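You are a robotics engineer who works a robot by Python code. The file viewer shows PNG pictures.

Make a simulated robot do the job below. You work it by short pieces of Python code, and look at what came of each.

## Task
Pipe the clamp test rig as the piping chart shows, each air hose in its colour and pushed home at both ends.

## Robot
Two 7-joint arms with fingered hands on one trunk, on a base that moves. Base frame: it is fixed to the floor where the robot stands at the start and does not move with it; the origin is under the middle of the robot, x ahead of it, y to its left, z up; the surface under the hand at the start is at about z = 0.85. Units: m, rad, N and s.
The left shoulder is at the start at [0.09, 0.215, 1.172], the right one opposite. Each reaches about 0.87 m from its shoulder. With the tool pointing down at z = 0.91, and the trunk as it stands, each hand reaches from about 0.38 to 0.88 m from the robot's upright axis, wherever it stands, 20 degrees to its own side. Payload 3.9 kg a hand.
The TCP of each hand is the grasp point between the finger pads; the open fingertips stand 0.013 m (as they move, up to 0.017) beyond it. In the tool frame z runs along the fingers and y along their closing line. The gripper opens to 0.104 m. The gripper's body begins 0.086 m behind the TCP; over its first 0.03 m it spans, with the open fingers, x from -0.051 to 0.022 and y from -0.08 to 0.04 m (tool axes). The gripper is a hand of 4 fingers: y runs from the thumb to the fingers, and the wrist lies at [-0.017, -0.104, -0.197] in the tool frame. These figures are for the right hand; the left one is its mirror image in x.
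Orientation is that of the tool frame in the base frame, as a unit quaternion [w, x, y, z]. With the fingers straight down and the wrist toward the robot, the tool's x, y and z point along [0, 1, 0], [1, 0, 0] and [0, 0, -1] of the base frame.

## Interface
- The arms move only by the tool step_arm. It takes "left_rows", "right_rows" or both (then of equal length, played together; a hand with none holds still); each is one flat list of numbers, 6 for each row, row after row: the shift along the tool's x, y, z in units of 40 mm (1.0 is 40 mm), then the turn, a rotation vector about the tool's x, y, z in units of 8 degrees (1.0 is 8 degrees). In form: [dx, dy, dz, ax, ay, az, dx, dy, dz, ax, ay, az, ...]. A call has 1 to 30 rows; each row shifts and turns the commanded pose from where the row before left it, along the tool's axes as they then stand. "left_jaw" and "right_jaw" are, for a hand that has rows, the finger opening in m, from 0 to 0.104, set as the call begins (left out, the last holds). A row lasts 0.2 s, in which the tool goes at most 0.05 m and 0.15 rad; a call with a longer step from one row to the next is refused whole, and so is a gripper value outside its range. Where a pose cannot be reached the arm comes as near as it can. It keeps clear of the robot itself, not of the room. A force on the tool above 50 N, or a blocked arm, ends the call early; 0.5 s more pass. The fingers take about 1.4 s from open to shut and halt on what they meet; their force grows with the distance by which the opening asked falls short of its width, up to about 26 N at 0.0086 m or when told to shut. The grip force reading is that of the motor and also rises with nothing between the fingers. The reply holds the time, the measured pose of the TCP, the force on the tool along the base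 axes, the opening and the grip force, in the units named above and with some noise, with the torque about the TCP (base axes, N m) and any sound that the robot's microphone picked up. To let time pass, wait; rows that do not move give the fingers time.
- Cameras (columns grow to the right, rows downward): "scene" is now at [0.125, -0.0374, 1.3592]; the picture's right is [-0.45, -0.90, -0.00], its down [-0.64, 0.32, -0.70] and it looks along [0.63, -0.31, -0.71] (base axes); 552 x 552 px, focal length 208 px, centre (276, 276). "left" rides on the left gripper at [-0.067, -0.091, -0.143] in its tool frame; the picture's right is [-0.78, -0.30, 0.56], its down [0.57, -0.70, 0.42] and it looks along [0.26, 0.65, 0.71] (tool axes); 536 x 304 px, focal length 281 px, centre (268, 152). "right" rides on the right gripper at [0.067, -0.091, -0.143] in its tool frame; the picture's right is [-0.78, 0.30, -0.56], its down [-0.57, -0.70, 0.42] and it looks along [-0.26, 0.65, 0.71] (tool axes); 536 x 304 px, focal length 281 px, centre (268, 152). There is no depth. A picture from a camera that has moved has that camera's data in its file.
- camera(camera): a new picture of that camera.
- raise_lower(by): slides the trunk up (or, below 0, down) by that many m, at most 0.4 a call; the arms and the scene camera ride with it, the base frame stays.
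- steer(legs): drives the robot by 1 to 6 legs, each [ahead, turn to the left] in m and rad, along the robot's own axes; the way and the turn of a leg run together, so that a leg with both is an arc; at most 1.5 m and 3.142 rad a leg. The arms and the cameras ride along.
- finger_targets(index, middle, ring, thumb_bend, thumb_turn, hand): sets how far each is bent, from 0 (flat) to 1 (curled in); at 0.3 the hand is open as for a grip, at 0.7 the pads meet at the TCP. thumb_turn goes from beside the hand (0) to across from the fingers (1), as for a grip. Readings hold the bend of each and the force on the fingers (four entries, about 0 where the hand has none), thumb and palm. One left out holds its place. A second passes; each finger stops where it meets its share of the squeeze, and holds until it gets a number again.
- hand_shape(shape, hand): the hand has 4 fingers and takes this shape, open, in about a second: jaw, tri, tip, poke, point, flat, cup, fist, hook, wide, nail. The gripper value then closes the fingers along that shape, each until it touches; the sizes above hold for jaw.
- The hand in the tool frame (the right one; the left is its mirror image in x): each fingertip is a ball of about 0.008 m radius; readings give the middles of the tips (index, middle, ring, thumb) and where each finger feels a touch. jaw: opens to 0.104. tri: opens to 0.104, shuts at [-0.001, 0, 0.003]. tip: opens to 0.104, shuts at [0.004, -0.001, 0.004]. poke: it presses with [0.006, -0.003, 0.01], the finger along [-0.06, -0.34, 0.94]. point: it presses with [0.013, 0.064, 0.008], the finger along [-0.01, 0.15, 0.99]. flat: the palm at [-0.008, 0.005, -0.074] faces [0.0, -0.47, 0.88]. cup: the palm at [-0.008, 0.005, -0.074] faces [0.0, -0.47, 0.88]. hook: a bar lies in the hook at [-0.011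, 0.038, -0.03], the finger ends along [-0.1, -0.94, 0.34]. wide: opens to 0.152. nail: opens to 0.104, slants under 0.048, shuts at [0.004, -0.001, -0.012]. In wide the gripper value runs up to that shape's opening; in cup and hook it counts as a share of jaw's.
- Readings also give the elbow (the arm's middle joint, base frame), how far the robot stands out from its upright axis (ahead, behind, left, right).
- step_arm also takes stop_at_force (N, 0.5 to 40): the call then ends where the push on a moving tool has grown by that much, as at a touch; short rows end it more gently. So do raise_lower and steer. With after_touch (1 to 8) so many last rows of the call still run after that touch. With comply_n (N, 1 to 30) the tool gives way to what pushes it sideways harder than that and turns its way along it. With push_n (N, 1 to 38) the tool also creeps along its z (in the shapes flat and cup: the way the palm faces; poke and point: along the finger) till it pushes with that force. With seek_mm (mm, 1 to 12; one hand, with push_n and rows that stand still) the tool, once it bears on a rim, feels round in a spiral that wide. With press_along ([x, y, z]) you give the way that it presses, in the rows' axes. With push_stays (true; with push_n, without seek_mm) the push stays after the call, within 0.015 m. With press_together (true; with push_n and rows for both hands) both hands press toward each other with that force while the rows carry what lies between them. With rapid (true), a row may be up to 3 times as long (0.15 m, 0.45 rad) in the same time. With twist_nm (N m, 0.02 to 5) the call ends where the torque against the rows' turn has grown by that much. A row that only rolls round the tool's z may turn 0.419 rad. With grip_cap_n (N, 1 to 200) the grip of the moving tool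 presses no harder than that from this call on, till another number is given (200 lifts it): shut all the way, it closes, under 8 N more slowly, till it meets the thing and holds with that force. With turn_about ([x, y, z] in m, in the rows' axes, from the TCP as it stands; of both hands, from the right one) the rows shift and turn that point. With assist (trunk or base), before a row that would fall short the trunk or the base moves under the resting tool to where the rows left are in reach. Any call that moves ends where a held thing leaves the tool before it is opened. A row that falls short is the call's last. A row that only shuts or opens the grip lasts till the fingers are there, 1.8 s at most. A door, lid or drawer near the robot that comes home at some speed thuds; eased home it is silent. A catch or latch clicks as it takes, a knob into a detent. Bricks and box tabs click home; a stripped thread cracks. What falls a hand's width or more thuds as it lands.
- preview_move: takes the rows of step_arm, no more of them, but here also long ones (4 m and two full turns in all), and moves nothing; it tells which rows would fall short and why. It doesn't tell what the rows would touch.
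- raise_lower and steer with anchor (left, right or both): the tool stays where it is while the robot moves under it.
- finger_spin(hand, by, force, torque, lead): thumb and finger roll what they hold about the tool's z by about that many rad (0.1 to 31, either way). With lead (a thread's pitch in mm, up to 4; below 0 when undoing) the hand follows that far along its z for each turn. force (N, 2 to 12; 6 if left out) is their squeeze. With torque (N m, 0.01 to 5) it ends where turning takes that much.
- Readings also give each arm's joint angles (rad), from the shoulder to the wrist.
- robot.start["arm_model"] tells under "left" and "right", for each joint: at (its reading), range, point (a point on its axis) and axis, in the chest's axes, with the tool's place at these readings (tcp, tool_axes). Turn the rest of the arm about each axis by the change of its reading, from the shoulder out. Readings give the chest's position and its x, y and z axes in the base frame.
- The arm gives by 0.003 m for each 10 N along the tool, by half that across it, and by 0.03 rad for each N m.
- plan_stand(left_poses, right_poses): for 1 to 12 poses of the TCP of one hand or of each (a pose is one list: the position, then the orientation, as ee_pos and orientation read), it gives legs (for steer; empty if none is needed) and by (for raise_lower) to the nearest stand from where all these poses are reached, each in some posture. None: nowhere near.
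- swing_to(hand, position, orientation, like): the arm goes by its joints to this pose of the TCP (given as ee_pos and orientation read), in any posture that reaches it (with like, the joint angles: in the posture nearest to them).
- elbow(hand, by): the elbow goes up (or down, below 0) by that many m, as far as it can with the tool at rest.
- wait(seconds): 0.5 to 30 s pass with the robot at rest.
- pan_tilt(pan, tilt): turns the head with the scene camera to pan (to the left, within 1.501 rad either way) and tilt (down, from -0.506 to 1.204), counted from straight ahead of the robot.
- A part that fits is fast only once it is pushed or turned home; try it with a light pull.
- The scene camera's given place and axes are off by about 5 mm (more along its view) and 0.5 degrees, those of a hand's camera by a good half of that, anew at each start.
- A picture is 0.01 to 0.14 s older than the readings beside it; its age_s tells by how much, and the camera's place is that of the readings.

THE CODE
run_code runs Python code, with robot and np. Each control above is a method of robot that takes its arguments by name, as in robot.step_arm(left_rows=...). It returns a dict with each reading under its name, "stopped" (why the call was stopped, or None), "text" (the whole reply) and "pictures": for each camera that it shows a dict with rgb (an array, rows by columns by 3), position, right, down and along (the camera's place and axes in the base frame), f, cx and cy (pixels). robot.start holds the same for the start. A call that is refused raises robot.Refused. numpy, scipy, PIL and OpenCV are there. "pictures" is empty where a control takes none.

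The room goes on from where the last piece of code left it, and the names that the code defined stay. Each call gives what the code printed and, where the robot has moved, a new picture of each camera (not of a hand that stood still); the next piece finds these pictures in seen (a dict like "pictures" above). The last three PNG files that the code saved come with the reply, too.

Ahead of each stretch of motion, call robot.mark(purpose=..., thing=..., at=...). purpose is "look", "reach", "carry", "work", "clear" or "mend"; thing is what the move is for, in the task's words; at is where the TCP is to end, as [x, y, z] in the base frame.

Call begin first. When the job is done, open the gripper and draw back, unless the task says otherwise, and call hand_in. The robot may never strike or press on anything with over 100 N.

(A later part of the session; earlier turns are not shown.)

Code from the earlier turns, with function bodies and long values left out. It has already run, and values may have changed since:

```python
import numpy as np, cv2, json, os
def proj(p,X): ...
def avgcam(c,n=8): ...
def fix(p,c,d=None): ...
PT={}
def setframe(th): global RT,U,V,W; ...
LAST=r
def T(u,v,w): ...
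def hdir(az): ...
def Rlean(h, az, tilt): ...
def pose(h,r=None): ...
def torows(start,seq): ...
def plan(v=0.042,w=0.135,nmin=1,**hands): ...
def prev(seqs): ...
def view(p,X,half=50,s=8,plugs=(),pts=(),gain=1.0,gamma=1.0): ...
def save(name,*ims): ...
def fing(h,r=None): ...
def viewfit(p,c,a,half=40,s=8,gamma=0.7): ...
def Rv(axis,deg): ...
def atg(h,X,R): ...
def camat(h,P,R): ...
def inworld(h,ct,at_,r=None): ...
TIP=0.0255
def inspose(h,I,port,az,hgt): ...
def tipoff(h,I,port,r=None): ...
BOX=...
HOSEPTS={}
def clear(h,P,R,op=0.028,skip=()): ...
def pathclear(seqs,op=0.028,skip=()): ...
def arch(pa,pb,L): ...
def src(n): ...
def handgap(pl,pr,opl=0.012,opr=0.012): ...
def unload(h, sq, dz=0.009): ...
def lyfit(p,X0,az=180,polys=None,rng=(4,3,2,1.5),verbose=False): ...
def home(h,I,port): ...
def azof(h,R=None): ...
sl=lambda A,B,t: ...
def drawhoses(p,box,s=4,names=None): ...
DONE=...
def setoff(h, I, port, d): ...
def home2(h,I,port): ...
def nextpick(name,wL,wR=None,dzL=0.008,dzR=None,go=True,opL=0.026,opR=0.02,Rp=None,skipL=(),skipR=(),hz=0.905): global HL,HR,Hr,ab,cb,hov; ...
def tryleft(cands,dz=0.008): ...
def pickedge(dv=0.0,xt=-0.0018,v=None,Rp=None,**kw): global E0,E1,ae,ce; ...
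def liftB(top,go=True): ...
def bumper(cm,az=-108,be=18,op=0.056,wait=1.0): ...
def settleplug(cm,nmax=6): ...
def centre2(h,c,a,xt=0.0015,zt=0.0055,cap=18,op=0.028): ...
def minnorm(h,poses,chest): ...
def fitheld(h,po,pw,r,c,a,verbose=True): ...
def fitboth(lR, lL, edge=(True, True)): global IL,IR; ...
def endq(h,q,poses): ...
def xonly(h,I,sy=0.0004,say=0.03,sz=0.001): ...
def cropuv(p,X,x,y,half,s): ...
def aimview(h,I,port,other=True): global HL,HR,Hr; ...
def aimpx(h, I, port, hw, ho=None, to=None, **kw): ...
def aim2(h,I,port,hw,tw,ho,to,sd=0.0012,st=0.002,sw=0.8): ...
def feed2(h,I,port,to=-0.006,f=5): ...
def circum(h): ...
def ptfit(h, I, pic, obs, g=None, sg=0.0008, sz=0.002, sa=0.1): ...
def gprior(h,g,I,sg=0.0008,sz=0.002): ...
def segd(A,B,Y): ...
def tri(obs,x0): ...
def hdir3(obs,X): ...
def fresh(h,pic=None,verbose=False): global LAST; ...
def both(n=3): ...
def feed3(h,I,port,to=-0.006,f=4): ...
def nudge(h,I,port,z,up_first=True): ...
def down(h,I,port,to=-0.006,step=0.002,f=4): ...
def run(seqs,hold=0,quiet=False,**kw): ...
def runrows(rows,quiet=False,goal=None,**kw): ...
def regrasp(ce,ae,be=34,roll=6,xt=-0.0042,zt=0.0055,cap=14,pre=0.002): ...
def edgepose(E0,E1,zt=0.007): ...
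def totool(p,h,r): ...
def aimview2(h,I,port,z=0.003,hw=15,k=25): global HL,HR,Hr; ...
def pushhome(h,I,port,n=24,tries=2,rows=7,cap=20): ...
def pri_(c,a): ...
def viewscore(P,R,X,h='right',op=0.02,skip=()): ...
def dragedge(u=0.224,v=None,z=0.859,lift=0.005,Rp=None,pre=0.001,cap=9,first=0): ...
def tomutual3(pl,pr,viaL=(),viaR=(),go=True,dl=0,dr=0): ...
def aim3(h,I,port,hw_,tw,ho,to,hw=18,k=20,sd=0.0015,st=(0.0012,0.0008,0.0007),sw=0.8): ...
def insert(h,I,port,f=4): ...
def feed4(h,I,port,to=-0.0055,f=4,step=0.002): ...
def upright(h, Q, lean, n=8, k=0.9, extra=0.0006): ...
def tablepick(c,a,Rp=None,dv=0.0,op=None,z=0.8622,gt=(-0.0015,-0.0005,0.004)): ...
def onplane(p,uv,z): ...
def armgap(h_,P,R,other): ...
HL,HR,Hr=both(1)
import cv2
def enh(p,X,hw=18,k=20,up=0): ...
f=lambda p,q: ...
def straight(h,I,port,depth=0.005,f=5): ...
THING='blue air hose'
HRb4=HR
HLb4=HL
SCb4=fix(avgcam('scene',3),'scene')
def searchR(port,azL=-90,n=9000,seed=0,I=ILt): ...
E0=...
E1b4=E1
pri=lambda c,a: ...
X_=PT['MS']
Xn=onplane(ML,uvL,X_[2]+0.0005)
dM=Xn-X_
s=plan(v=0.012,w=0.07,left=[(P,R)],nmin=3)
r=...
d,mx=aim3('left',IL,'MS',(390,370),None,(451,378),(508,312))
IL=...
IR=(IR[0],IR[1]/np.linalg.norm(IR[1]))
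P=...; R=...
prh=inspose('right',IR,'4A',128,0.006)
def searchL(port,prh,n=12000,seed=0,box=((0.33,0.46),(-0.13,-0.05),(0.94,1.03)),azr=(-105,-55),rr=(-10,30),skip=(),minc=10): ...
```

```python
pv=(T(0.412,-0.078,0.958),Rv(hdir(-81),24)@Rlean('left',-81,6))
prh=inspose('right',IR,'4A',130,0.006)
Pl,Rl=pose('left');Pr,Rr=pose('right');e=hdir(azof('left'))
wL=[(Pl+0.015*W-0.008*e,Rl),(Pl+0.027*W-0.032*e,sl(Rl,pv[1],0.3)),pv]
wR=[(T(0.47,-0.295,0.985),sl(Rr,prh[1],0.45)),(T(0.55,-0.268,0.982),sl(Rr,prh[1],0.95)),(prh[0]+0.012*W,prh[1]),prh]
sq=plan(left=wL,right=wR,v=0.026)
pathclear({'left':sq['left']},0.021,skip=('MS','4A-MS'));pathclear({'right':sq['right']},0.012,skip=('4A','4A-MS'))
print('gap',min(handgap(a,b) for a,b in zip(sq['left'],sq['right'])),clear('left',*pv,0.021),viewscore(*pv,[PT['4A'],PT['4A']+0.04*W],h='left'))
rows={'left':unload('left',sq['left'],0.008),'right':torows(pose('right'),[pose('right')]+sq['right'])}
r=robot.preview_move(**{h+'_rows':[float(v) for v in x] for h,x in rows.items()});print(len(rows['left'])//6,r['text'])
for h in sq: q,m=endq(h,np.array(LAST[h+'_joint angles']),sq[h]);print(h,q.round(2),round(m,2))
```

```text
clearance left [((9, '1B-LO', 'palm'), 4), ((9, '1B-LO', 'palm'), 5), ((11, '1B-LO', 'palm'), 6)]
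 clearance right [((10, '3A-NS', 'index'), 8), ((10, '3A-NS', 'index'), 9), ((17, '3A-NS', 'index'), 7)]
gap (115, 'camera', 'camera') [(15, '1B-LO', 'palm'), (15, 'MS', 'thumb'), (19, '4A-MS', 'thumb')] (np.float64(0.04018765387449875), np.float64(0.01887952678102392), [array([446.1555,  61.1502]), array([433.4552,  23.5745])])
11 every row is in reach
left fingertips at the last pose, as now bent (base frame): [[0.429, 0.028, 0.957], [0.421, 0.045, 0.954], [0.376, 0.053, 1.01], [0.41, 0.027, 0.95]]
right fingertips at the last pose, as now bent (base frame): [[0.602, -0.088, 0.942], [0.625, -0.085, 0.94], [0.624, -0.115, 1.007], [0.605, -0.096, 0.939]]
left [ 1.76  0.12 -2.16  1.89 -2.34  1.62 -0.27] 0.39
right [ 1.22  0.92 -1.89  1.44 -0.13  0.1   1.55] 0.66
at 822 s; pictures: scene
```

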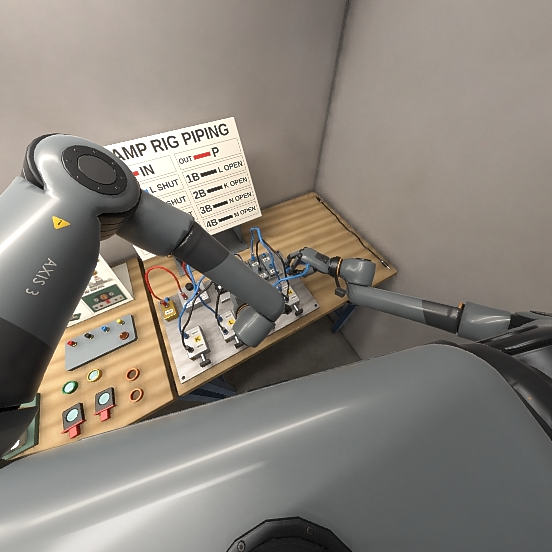

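```python
robot.mark(purpose="carry",thing=THING,at=[float(x) for x in prh[0]])
r=runrows(rows,goal={'right':prh,'left':pv},left_jaw=0.021)
fing('right')
aimview2('right',IR,'4A',hw=18,k=20)
```

```text
t 824.8 stopped None
  left pinch [ 0.4144 -0.0829  0.954 ] F [-0.4, -0.1, -0.5] open 0.0227 grip 0.0 q [1.702, 0.15, -2.128, 1.892, -2.391, 1.658, -0.314]
  right pinch [ 0.5638 -0.2405  0.9393] F [-0.1, -0.2, 0.3] open 0.0 grip 12.6 q [1.203, 0.925, -1.873, 1.438, -0.117, 0.098, 1.517]
  > left joints allow a turn about the tool's z of: [0.873, -4.887]
  > right joints allow a turn about the tool's z of: [3.491, -1.571]
  err right [ 2.8 -1.7 -2.1] mm 0.17 deg
  err left [-1.1 -0.3 -1.1] mm 0.83 deg
   right_bend [0.73, 0.65, 1.0, 0.7, 1.0]
   right_finger forces [0.0, 14.2, 0.0, 0.0, 14.5, 0.1]
   right_fingertips [[0.0054, -0.0042, 0.0024], [-0.0111, 0.0113, 0.007], [-0.0297, -0.0046, -0.0636], [-0.0003, -0.008, 0.0014]]
   right_touch [None, [-0.0086, 0.008, 0.006], None, [-0.0002, -0.0041, 0.0021]]
   right_wrist_torque [0.0, -0.04, 0.04]
tipoff [ 2.8 -1.8  3.9] a [-0. -0. -1.]
own port at [364. 369.] model tip at [513. 349.] crop px/mm u,v,z [[20.0, -9.0], [-12.0, -26.0], [16.0, -10.0]]
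other port at [372. 370.] model tip at [355. 258.] crop px/mm u,v,z [[-10.0, -5.0], [-21.0, 12.0], [-6.0, -18.0]]
at 825 s; pictures: scene, right, left, a.png, b.png
```

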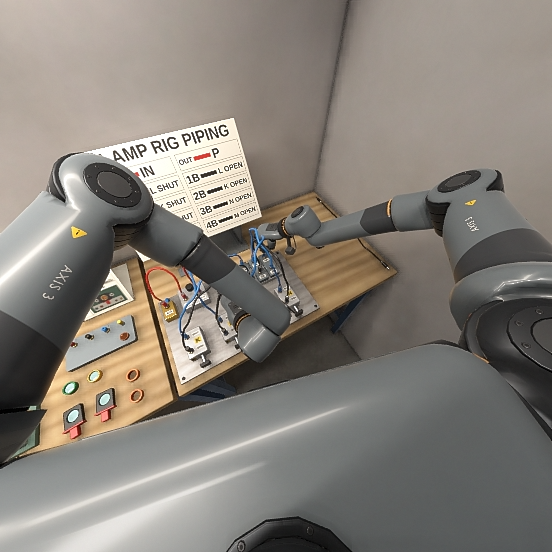

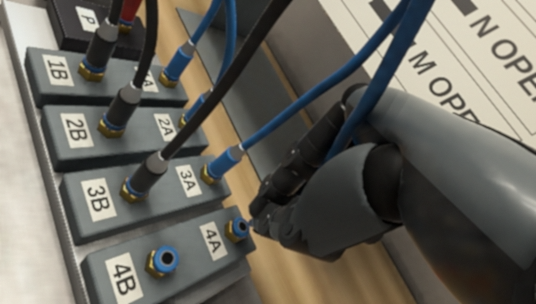

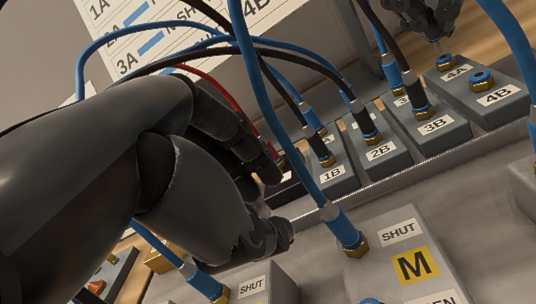

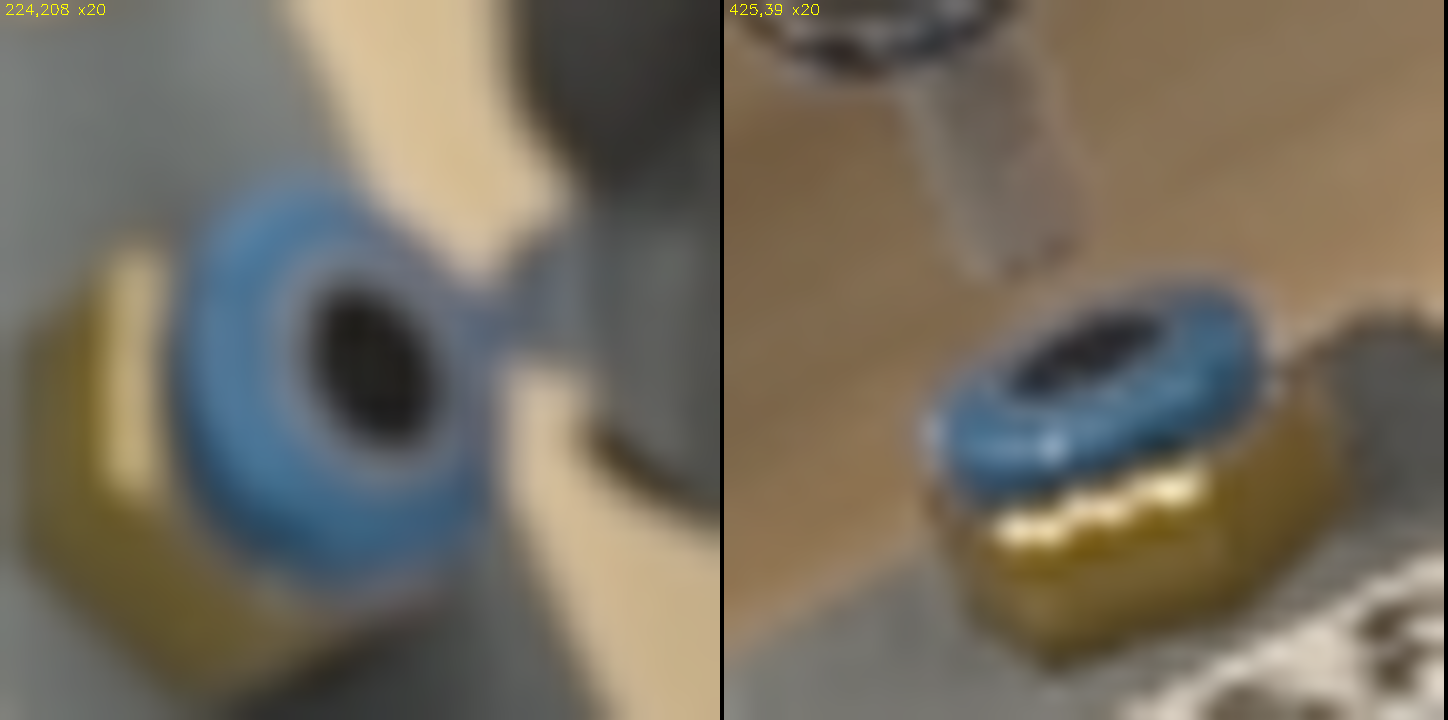

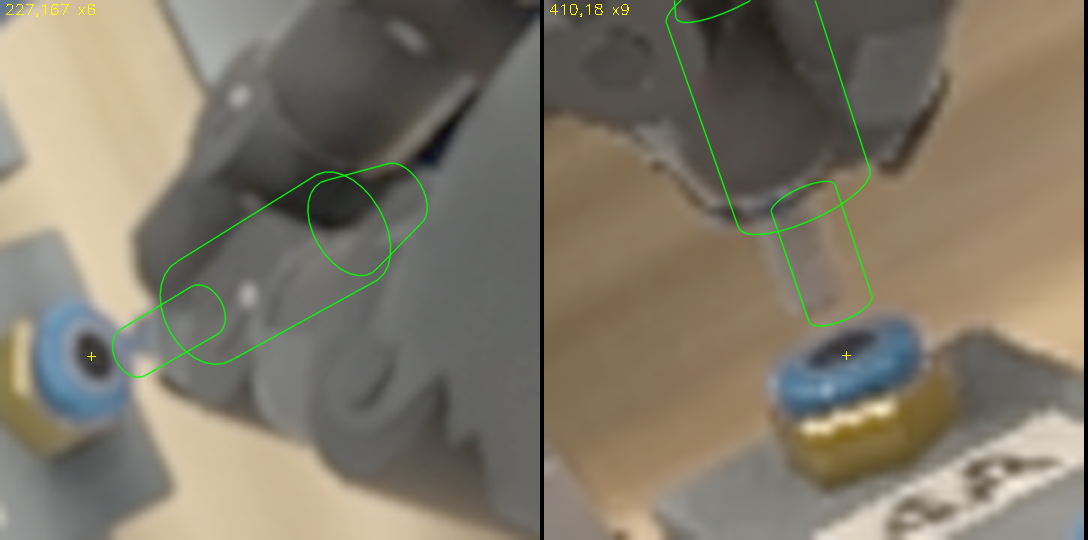

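```python
d,mx=aim3('right',IR,'4A',(372,367),(512,313),(364,355),(298,243),st=(0.003,0.002,0.001),sw=0.7);print(mx)
I2=setoff('right',IR,'4A',d);print('tip in tool',(I2[0]+I2[1]*TIP).round(4))
t=LAST['right_touch'];print((np.array(t[1])+np.array(t[3]))/2)
c,a=inworld('right',*I2)
save('a.png',view(HR,c,45,8,gamma=0.5),view(HL,c+0.005*a,40,9,gamma=0.5))
```

```text
aim3: tip-port [ 3.  -0.3  4.5] port shift [ 0.4 -0.1 -0.1] tip shift (tool) [ 0.7  1.4 -0.3] res [-0.1  0.2  0.4 -1.   1.1  0.5]
1.1433564255980855
tip in tool [-0.0017 -0.0011  0.0299]
[-0.0044  0.0019  0.004 ]
at 825 s; pictures: a.png
```

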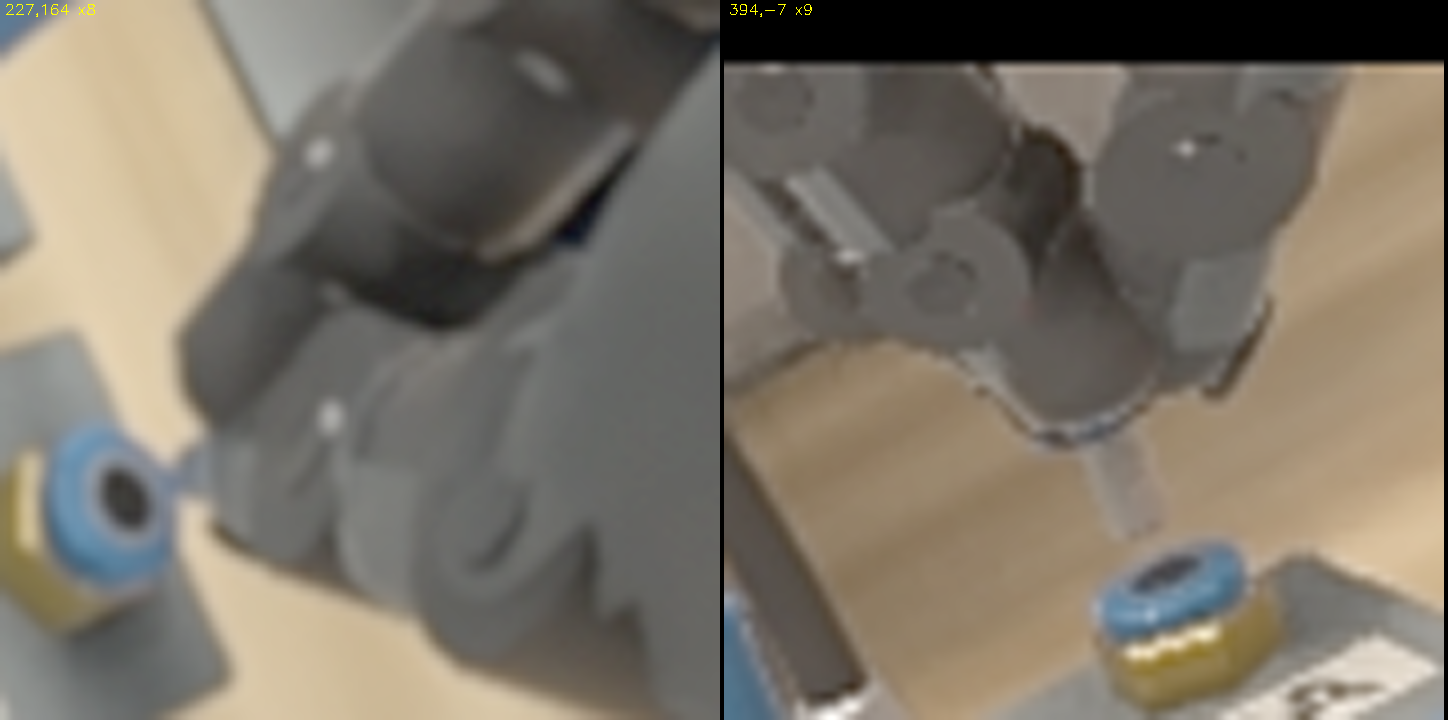

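```python
tipt=I2[0]+I2[1]*TIP;an=np.array([0.075,-0.13,0.988]);an/=np.linalg.norm(an);IR=(tipt-an*TIP,an)
P,R=inspose('right',IR,'4A',130,0.0022)
robot.mark(purpose="carry",thing=THING,at=[float(x) for x in P])
r=run(plan(v=0.004,w=0.03,right=[(P,R)],nmin=2),hold=1,stop_at_force=3)
aimview2('right',IR,'4A',hw=18,k=20)
```

```text
t 825.8 stopped None
  right pinch [ 0.5597 -0.2406  0.9379] F [0.4, 0.2, 0.1] open 0.0 grip 12.5 q [1.232, 0.925, -1.911, 1.47, -0.127, 0.042, 1.531]
  > right joints allow a turn about the tool's z of: [3.316, -1.745]
  err right [0.1 0.7 2.2] mm 0.18 deg
tipoff [0.2 0.7 4.4] a [ 0.  0. -1.]
own port at [370. 365.] model tip at [450. 300.] crop px/mm u,v,z [[19.0, -9.0], [-11.0, -26.0], [17.0, -9.0]]
other port at [370. 364.] model tip at [323. 285.] crop px/mm u,v,z [[-10.0, -5.0], [-21.0, 12.0], [-6.0, -18.0]]
at 826 s; pictures: scene, right, a.png, b.png
```

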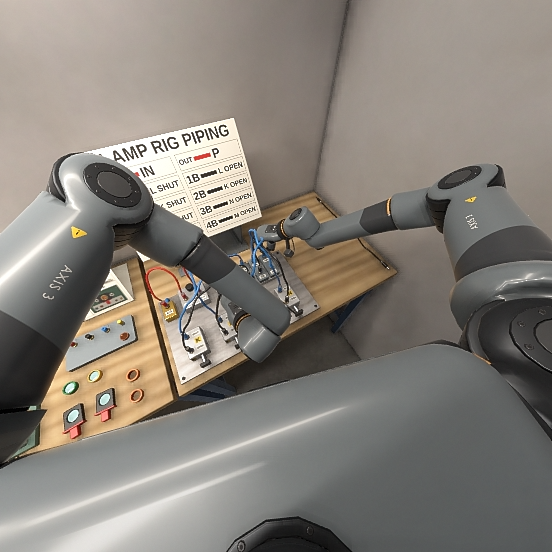

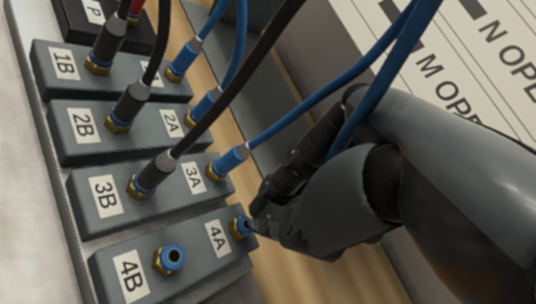

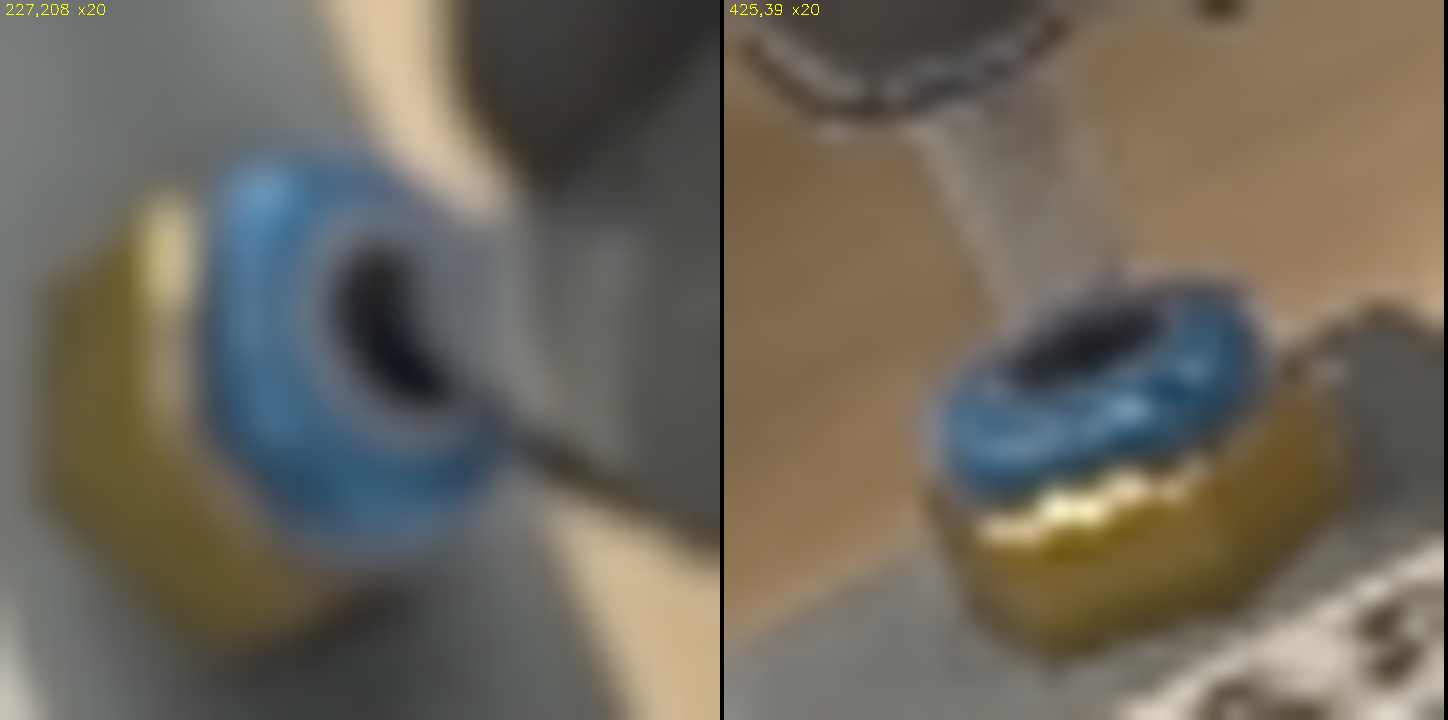

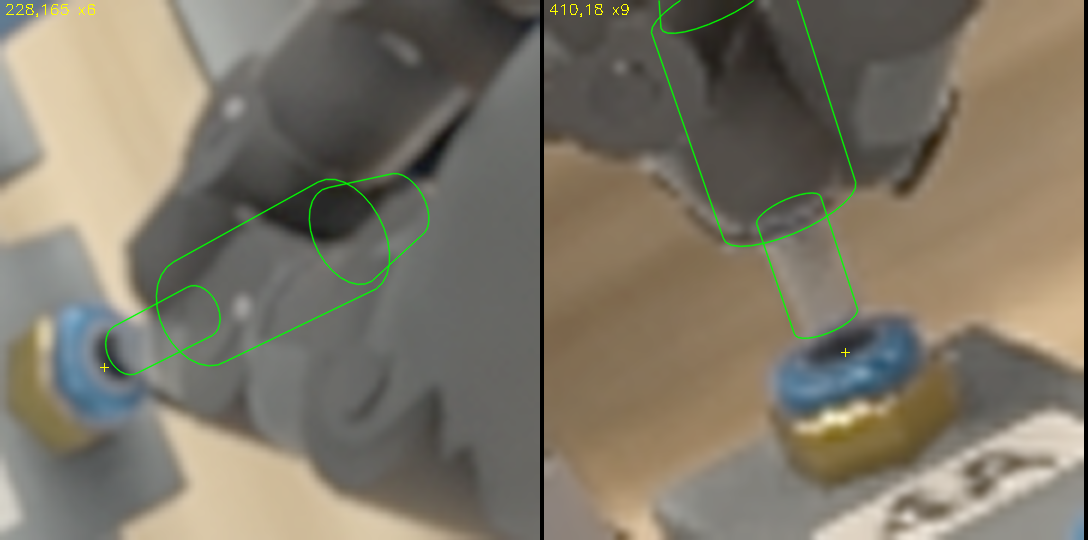

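```python
d,mx=aim3('right',IR,'4A',(395,328),(470,296),(362,350),(333,292),st=(0.002,0.002,0.002),sw=0.6);print(mx)
if mx<2:
    IR=setoff('right',IR,'4A',d)
    robot.mark(purpose="work",thing=THING,at=[float(x) for x in pose('right')[0]-0.017*W])
    ok=feed4('right',IR,'4A',f=3.5);fing('right')
    aimview2('right',IR,'4A',hw=18,k=20)
```

```text
aim3: tip-port [ 0.9 -0.   2.6] port shift [0.4 0.7 1.3] tip shift (tool) [-0.8  0.8  0.6] res [-0.2  0.2 -0.2 -0.2  0.2 -0.2]
0.8702559292318359
right feed [-1.   1.2 -4.3] [0.6 1.1 0.5] stopped in row 5 (righ
   right_bend [0.72, 0.64, 1.0, 0.7, 1.0]
   right_finger forces [0.0, 16.3, 0.1, 0.0, 19.7, 0.1]
   right_fingertips [[0.0059, -0.0028, 0.002], [-0.0111, 0.0113, 0.007], [-0.0297, -0.0046, -0.0636], [-0.0007, -0.0079, 0.0032]]
   right_touch [None, [-0.0078, 0.0083, 0.0062], None, [-0.0013, -0.0023, 0.0028]]
   right_wrist_torque [0.04, 0.0, 0.03]
tipoff [-1.   1.2 -4.3] a [ 0.  0. -1.]
own port at [361. 377.] model tip at [261. 390.] crop px/mm u,v,z [[19.0, -9.0], [-12.0, -27.0], [18.0, -9.0]]
other port at [376. 378.] model tip at [385. 463.] crop px/mm u,v,z [[-10.0, -5.0], [-21.0, 11.0], [-6.0, -18.0]]
at 828 s; pictures: scene, right, a.png, b.png
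```

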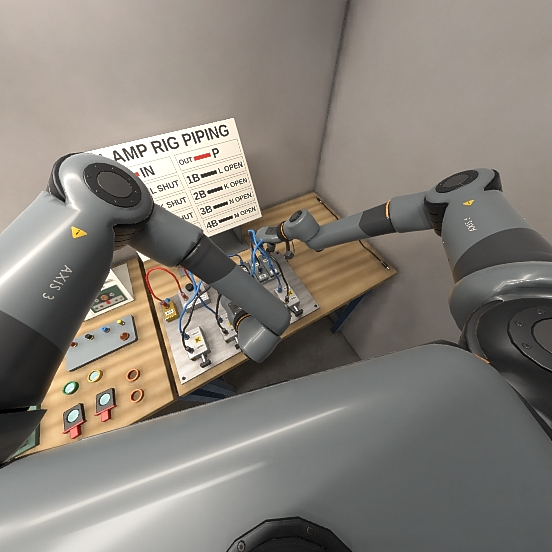

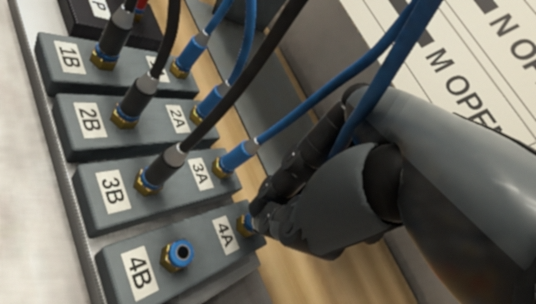

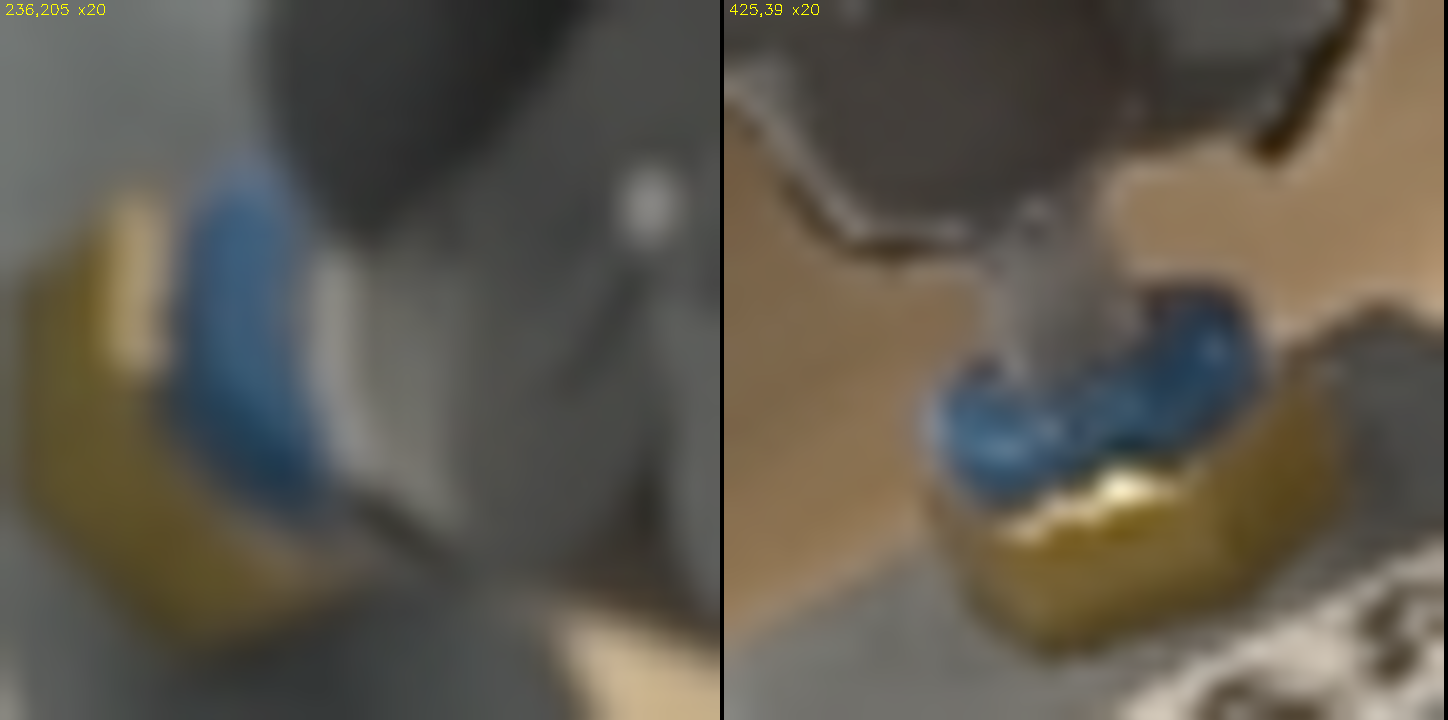

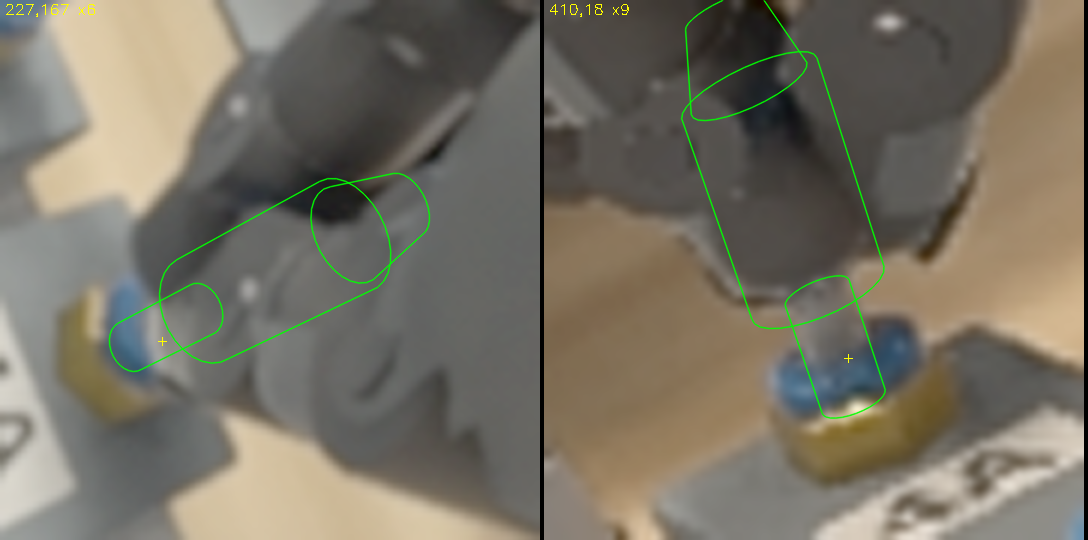

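```python
ok=pushhome('right',IR,'4A',tries=1);print(ok);fing('right')
aimview2('right',IR,'4A',hw=18,k=20)
```

```text
t 829.4 stopped None
  right pinch [ 0.5592 -0.2413  0.9181] F [-1.9, -2.6, 19.5] open 0.0 grip 19.9 q [1.157, 0.89, -1.861, 1.414, -0.134, 0.04, 1.489]
  > right joints allow a turn about the tool's z of: [3.316, -1.396]
  > heard: snap
press [ -0.3  -2.  -17.8] [-2.5 -2.  19.5]
True
   right_bend [0.72, 0.65, 1.0, 0.7, 1.0]
   right_finger forces [1.0, 19.7, 0.0, 0.0, 29.2, 0.0]
   right_fingertips [[0.0057, -0.005, 0.001], [-0.0111, 0.0114, 0.0079], [-0.0297, -0.0046, -0.0636], [-0.0007, -0.0079, 0.0032]]
   right_touch [[0.001, 0.0044, -0.0097], [-0.0085, 0.0079, 0.0059], None, [-0.0014, -0.0041, 0.0025]]
   right_wrist_torque [-0.01, -0.12, 0.0]
tipoff [ -0.3  -1.4 -18.5] a [ 0.01 -0.   -1.  ]
own port at [363. 378.] model tip at [ 41. 590.] crop px/mm u,v,z [[19.0, -8.0], [-13.0, -28.0], [20.0, -10.0]]
other port at [366. 379.] model tip at [503. 673.] crop px/mm u,v,z [[-10.0, -5.0], [-21.0, 11.0], [-6.0, -18.0]]
at 829 s; pictures: scene, right, a.png, b.png
```

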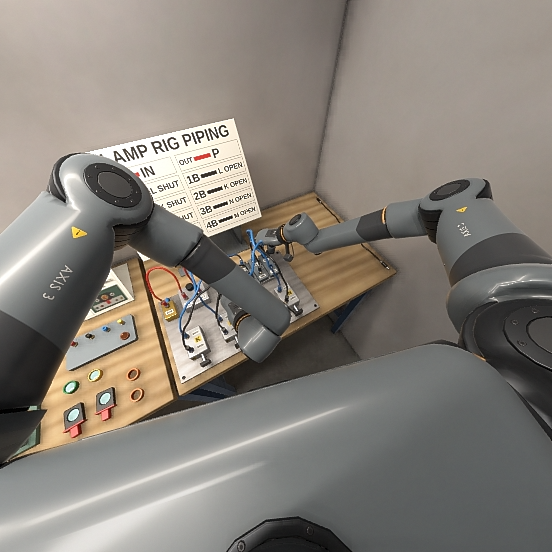

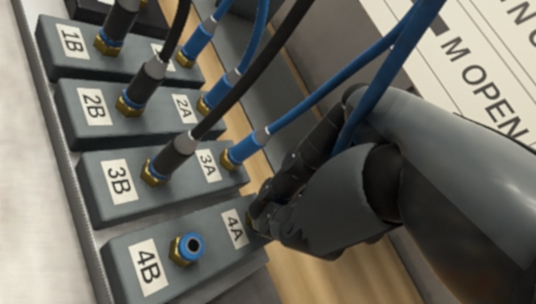

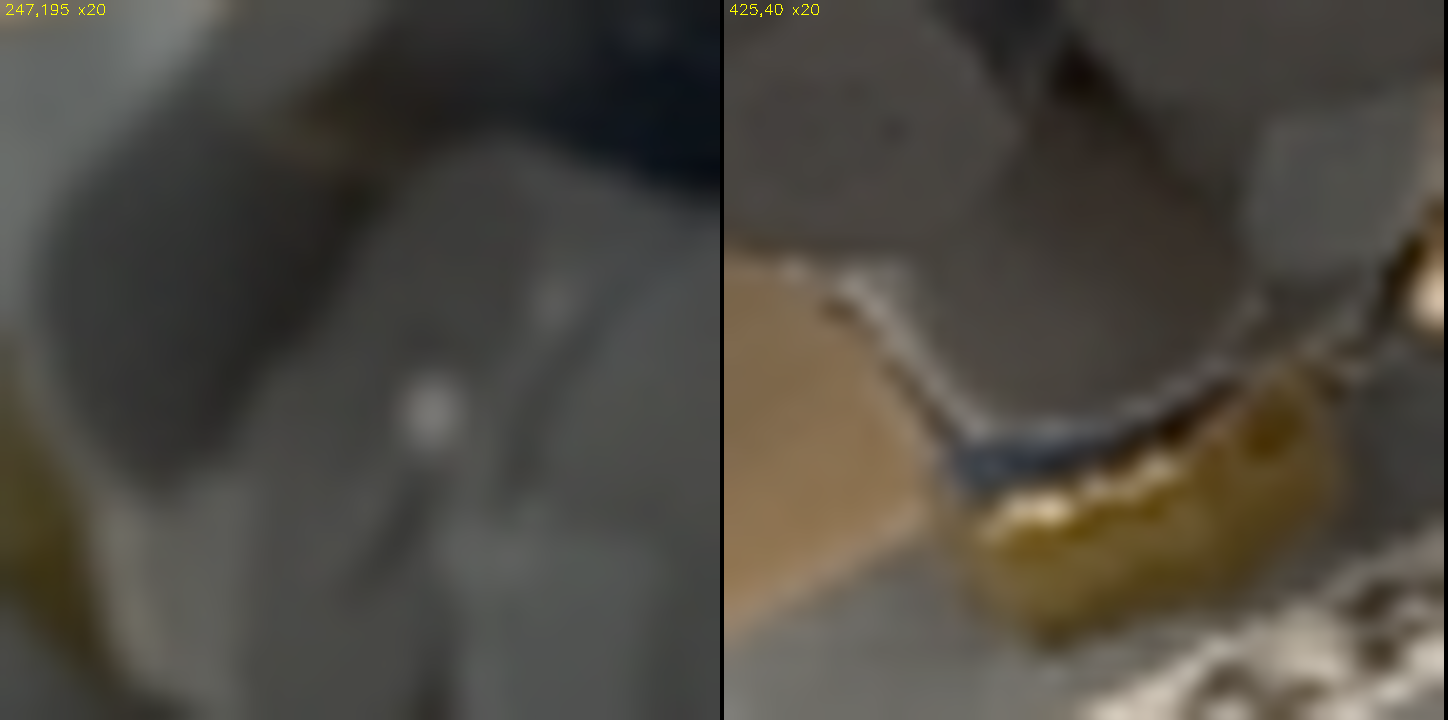

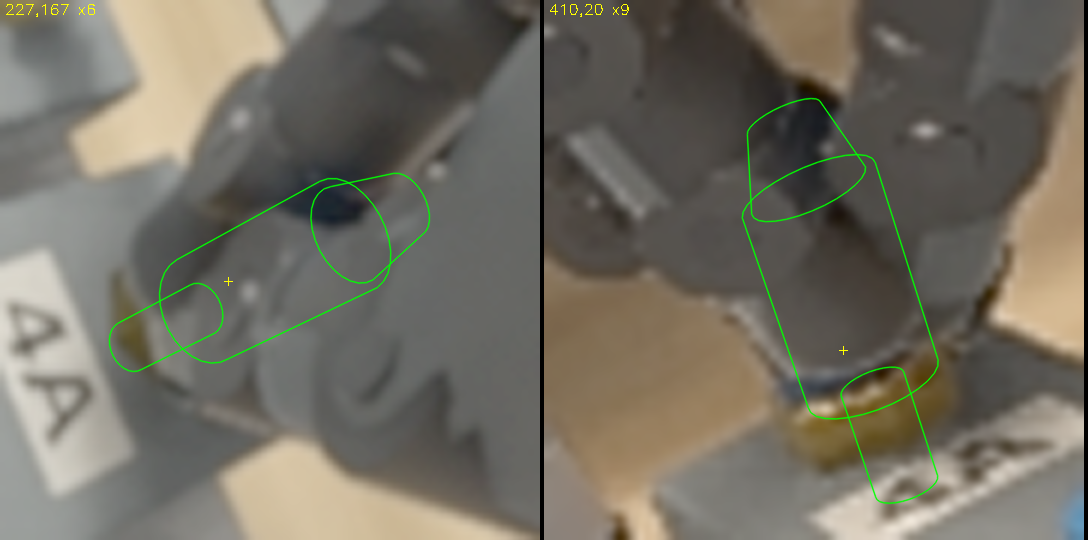

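```python
print(BOX);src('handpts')
im=cv2.resize(np.ascontiguousarray((np.clip(E1b4['rgb']/255.,0,1)**0.7*255).astype(np.uint8)),None,fx=3,fy=3,interpolation=cv2.INTER_CUBIC)
def line(im,p,A,B,s,col=(0,255,0),n=60):
    for t in np.linspace(0,1,n):
        X=A+(B-A)*t
        if (X-p['position'])@p['along']>0.03: cv2.circle(im,tuple(int(v) for v in proj(p,X)*s),1,col,-1)
line(im,E1b4,T(0.273,-0.697,0.8495),T(0.6,-0.697,0.8495),3)
line(im,E1b4,T(0.273,-0.697,0.8495),T(0.273,-0.4,0.8495),3)
line(im,E1b4,T(-0.3,-0.705,0),T(1.0,-0.705,0),3,(255,0,0),120)
save('a.png',im)
im=cv2.resize(np.ascontiguousarray((np.clip(SCb4['rgb']/255.,0,1)**0.7*255).astype(np.uint8)),None,fx=3,fy=3,interpolation=cv2.INTER_CUBIC)
line(im,SCb4,T(0.273,-0.697,0.8495),T(0.85,-0.697,0.8495),3)
line(im,SCb4,T(-0.3,-0.705,0),T(1.0,-0.705,0),3,(255,0,0),120)
save('b.png',im[450:1250,800:1400])
```

```text
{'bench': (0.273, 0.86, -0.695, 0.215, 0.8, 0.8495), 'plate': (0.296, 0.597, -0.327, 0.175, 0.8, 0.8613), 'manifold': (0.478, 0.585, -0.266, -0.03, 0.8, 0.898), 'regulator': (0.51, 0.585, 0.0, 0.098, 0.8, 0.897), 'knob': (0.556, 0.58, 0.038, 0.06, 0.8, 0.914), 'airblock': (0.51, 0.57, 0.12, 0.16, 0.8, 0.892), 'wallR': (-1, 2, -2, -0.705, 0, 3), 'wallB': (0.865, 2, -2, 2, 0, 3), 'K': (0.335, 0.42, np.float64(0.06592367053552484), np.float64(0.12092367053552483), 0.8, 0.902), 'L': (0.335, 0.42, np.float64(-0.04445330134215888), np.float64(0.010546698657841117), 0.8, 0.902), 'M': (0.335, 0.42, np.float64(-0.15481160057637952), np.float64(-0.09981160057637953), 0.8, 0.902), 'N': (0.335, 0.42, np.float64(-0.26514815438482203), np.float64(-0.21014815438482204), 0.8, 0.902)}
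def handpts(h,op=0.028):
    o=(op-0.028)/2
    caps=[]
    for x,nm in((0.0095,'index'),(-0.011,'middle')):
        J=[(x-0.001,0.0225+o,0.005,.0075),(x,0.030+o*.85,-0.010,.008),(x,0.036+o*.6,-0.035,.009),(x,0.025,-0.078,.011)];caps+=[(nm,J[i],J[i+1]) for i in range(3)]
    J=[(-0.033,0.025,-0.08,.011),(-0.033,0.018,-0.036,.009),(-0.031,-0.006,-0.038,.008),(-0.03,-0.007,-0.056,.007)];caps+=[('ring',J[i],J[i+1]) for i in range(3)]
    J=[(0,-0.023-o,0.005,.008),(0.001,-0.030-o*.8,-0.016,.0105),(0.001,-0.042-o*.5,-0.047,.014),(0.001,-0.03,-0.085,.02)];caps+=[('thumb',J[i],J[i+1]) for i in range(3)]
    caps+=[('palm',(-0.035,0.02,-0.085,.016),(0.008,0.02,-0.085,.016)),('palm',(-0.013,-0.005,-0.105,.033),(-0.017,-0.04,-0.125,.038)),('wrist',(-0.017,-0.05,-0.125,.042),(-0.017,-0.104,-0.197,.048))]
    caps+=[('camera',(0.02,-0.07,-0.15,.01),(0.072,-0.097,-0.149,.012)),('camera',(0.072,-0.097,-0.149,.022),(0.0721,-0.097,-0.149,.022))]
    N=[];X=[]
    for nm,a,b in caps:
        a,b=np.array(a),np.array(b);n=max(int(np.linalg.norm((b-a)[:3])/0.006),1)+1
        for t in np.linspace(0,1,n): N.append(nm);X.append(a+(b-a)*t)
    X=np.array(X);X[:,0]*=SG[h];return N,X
at 829 s; pictures: a.png, b.png
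```

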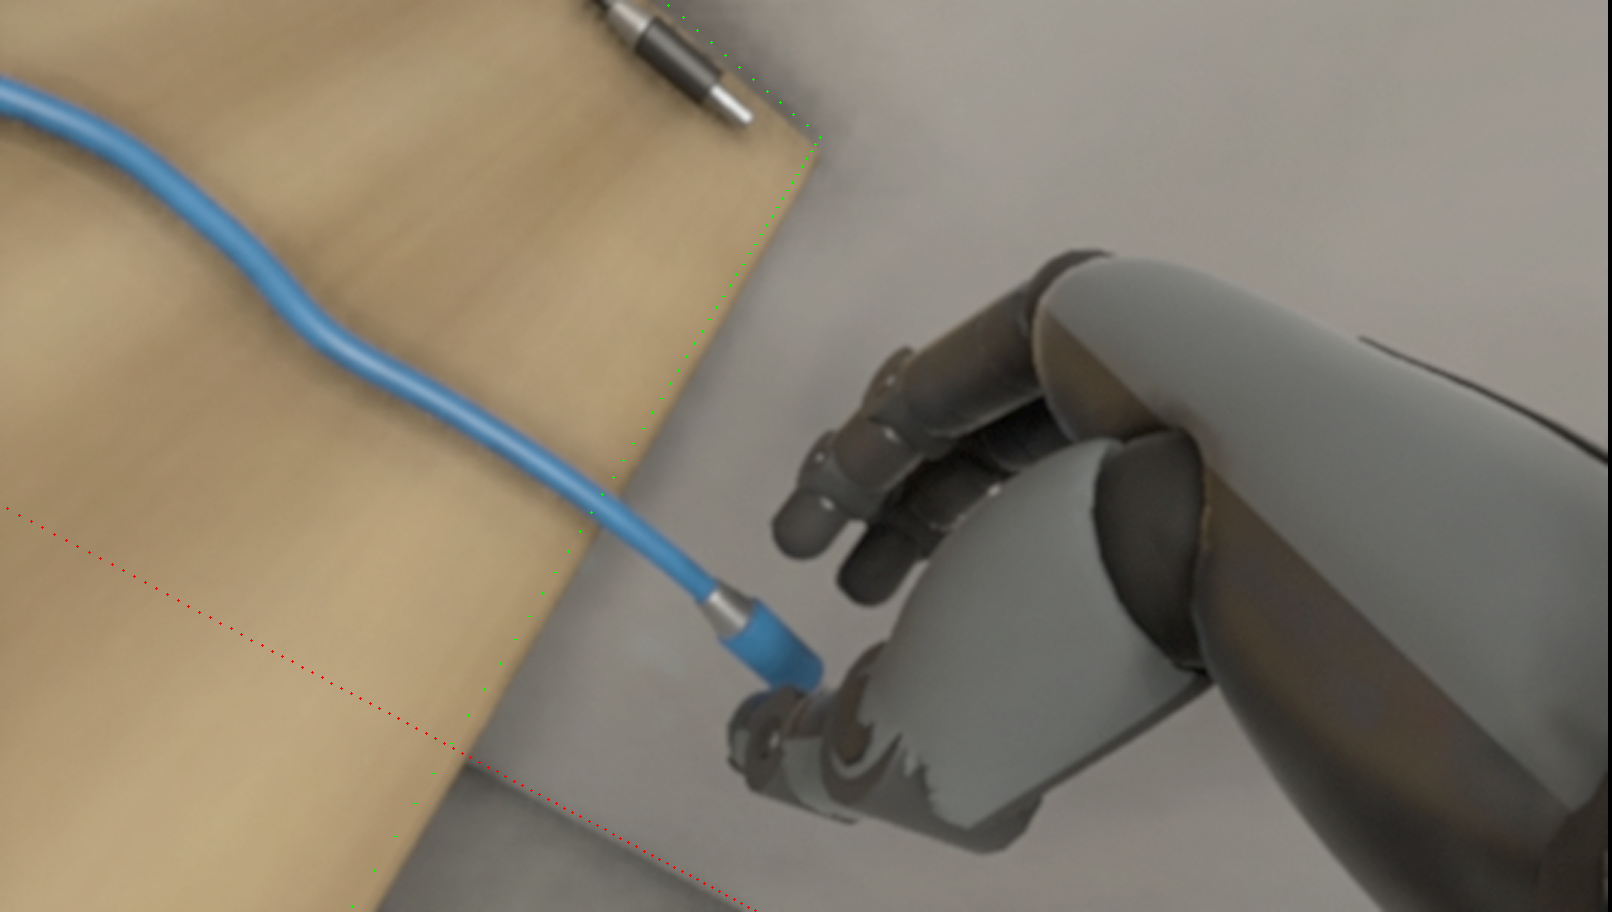

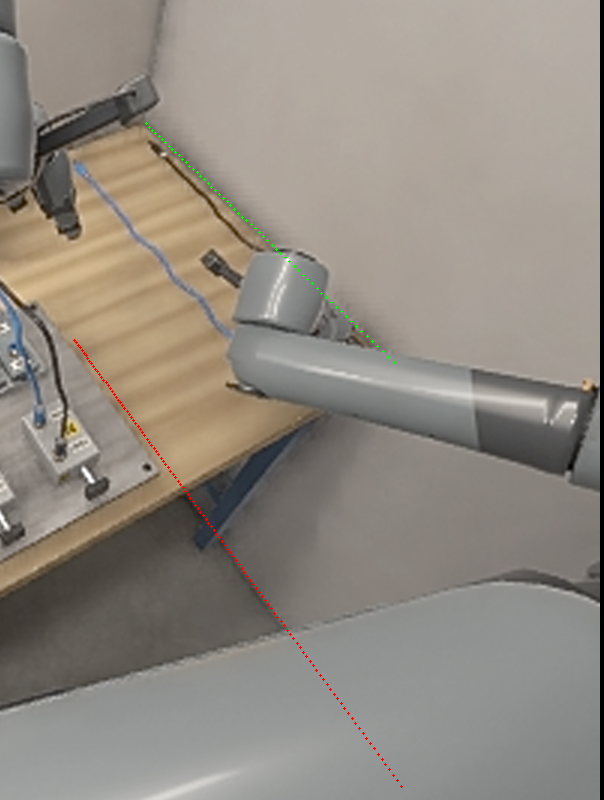

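```python
from scipy.ndimage import map_coordinates,gaussian_filter
def lineprofile(p,us,z,vs):
    g=p['rgb'].astype(float).mean(2);out=[]
    for v in vs:
        uv=np.array([proj(p,T(u,v,z)) for u in us]);out.append(map_coordinates(g,[uv[:,1]-0.5,uv[:,0]-0.5],order=1).mean())
    return np.array(out)
vs=np.arange(-0.74,-0.66,0.002)
for nm,p,uvs in(('E1',E1b4,[(175,266),(225,293)]),('E0',E0,[(175,266),(225,293)]),('SC',SCb4,[((225+800)/3,(550+450)/3),((275+800)/3,(615+450)/3)])):
    us=[(onplane(p,uv,0)@RT)[0] for uv in uvs];pr_=lineprofile(p,np.linspace(*us,40),0,vs);g=np.gradient(pr_);i=np.abs(g).argmax()
    print(nm,np.round(us,2),'edge at',vs[i].round(3),pr_[::2].round())
vs=np.arange(-0.715,-0.68,0.001)
for nm,p,us in(('E1',E1b4,(0.28,0.30)),('HR',HRb4,(0.38,0.48)),('HL',HLb4,(0.55,0.8))):
    g=p['rgb'].astype(float);ch=g[...,0]-g[...,2];out=[]
    for v in vs:
        uv=np.array([proj(p,T(u,v,0.8495)) for u in np.linspace(*us,30)]);out.append(map_coordinates(ch,[uv[:,1]-0.5,uv[:,0]-0.5],order=1).mean())
    out=np.array(out);print(nm,'bench edge',vs[np.abs(np.gradient(out)).argmax()].round(4),out[::2].round())
ck,ak=lyfit(E1b4,PT['k4n'],polys=[],rng=(6,4,3,2,1.5));print((ck@RT).round(4),(ak@RT).round(3))
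save('a.png',viewfit(E1b4,ck,ak,45,9))
```

```text
E1 [ 0.06 -0.14] edge at -0.7 [94. 93. 93. 93. 93. 92. 91. 89. 87. 83. 73. 61. 59. 61. 64. 67. 69. 70. 72. 74.]
E0 [ 0.06 -0.14] edge at -0.7 [91. 90. 90. 90. 89. 89. 88. 86. 84. 80. 71. 59. 57. 59. 62. 65. 67. 68. 70. 71.]
SC [0.27 0.09] edge at -0.702 [68. 67. 67. 66. 65. 65. 64. 63. 60. 55. 48. 43. 44. 47. 49. 51. 52. 53. 53. 54.]
E1 bench edge -0.691 [14. 14. 14. 13. 13. 13. 13. 12. 12. 11. 13. 19. 31. 41. 46. 47. 44. 40.]
HR bench edge -0.693 [16. 15. 14. 13. 13. 13. 12. 12. 11. 12. 17. 27. 39. 46. 48. 49. 49. 49.]
HL bench edge -0.69 [28. 27. 25. 24. 23. 22. 21. 20. 20. 20. 22. 27. 34. 42. 49. 53. 53. 52.]
[ 0.3191 -0.6667  0.8556] [-0.999 -0.049 -0.018]
at 829 s; pictures: a.png
```

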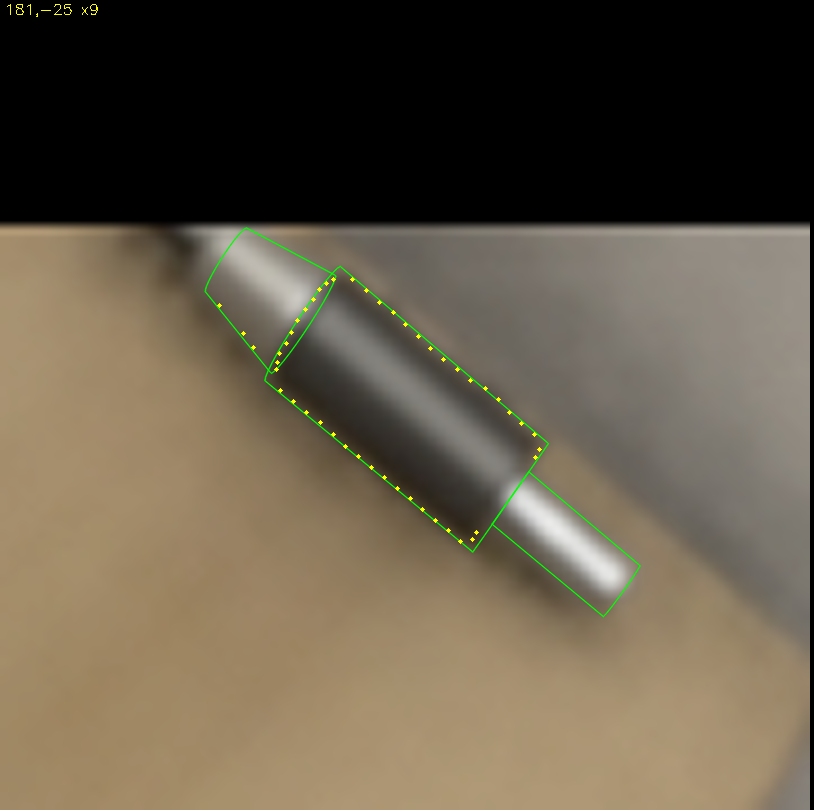

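```python
BOX['wallR']=(-1,2,-2,-0.701,0,3);BOX['bench']=(0.273,0.86,-0.691,0.215,0.8,0.8495)
PT['k4n']=T(0.3197,-0.668,0.8557)
SC=fix(avgcam('scene',3),'scene');save('a.png',drawhoses(SC,np.array([150,200,350,370]),s=5))
Pl,Rl=pose('left');wait_=atg('left',T(0.425,-0.27,1.175),Rlean('left',-105,24))
rng=np.random.default_rng(1);best=[]
def lpath(x): return [(T(*x[0:3]),sl(Rl,wait_[1],x[9])),(T(*x[3:6]),sl(Rl,wait_[1],x[10])),(T(*x[6:9]),wait_[1]),wait_]
def score(x):
    s=plan(left=lpath(x),v=0.02)['left'];cl=[clear('left',P,R,0.021)[0][0] for P,R in s];return min(cl[0]+4,min(cl[1:]))-0.25*len(s),cl
x=np.array([0.385,-0.082,1.01,0.36,-0.11,1.14,0.39,-0.21,1.205,0.2,0.6]);sc,cl=score(x);print(sc,cl)
for it in range(70):
    y=x+rng.normal(size=11)*np.array([0.01]*9+[0.08]*2)*(rng.random(11)<0.5);y[9:]=np.clip(y[9:],0,1);s2,c2_=score(y)
    if s2>sc: x,sc,cl=y,s2,c2_
print(x.round(3),sc,cl);xL=x
```

```text
-7.25 [11, 5, -2, -1, 6, 11, 17, 25, 37, 51, 66, 68, 58, 54, 54, 54, 52, 50, 52, 57, 61]
[ 0.348 -0.092  0.978  0.366 -0.07   1.159  0.398 -0.202  1.18   0.002  0.818] 6.0 [12, 12, 12, 22, 29, 25, 21, 17, 18, 24, 27, 33, 45, 57, 70, 67, 53, 44, 36, 32, 35, 46, 55, 61]
at 829 s; pictures: a.png
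```

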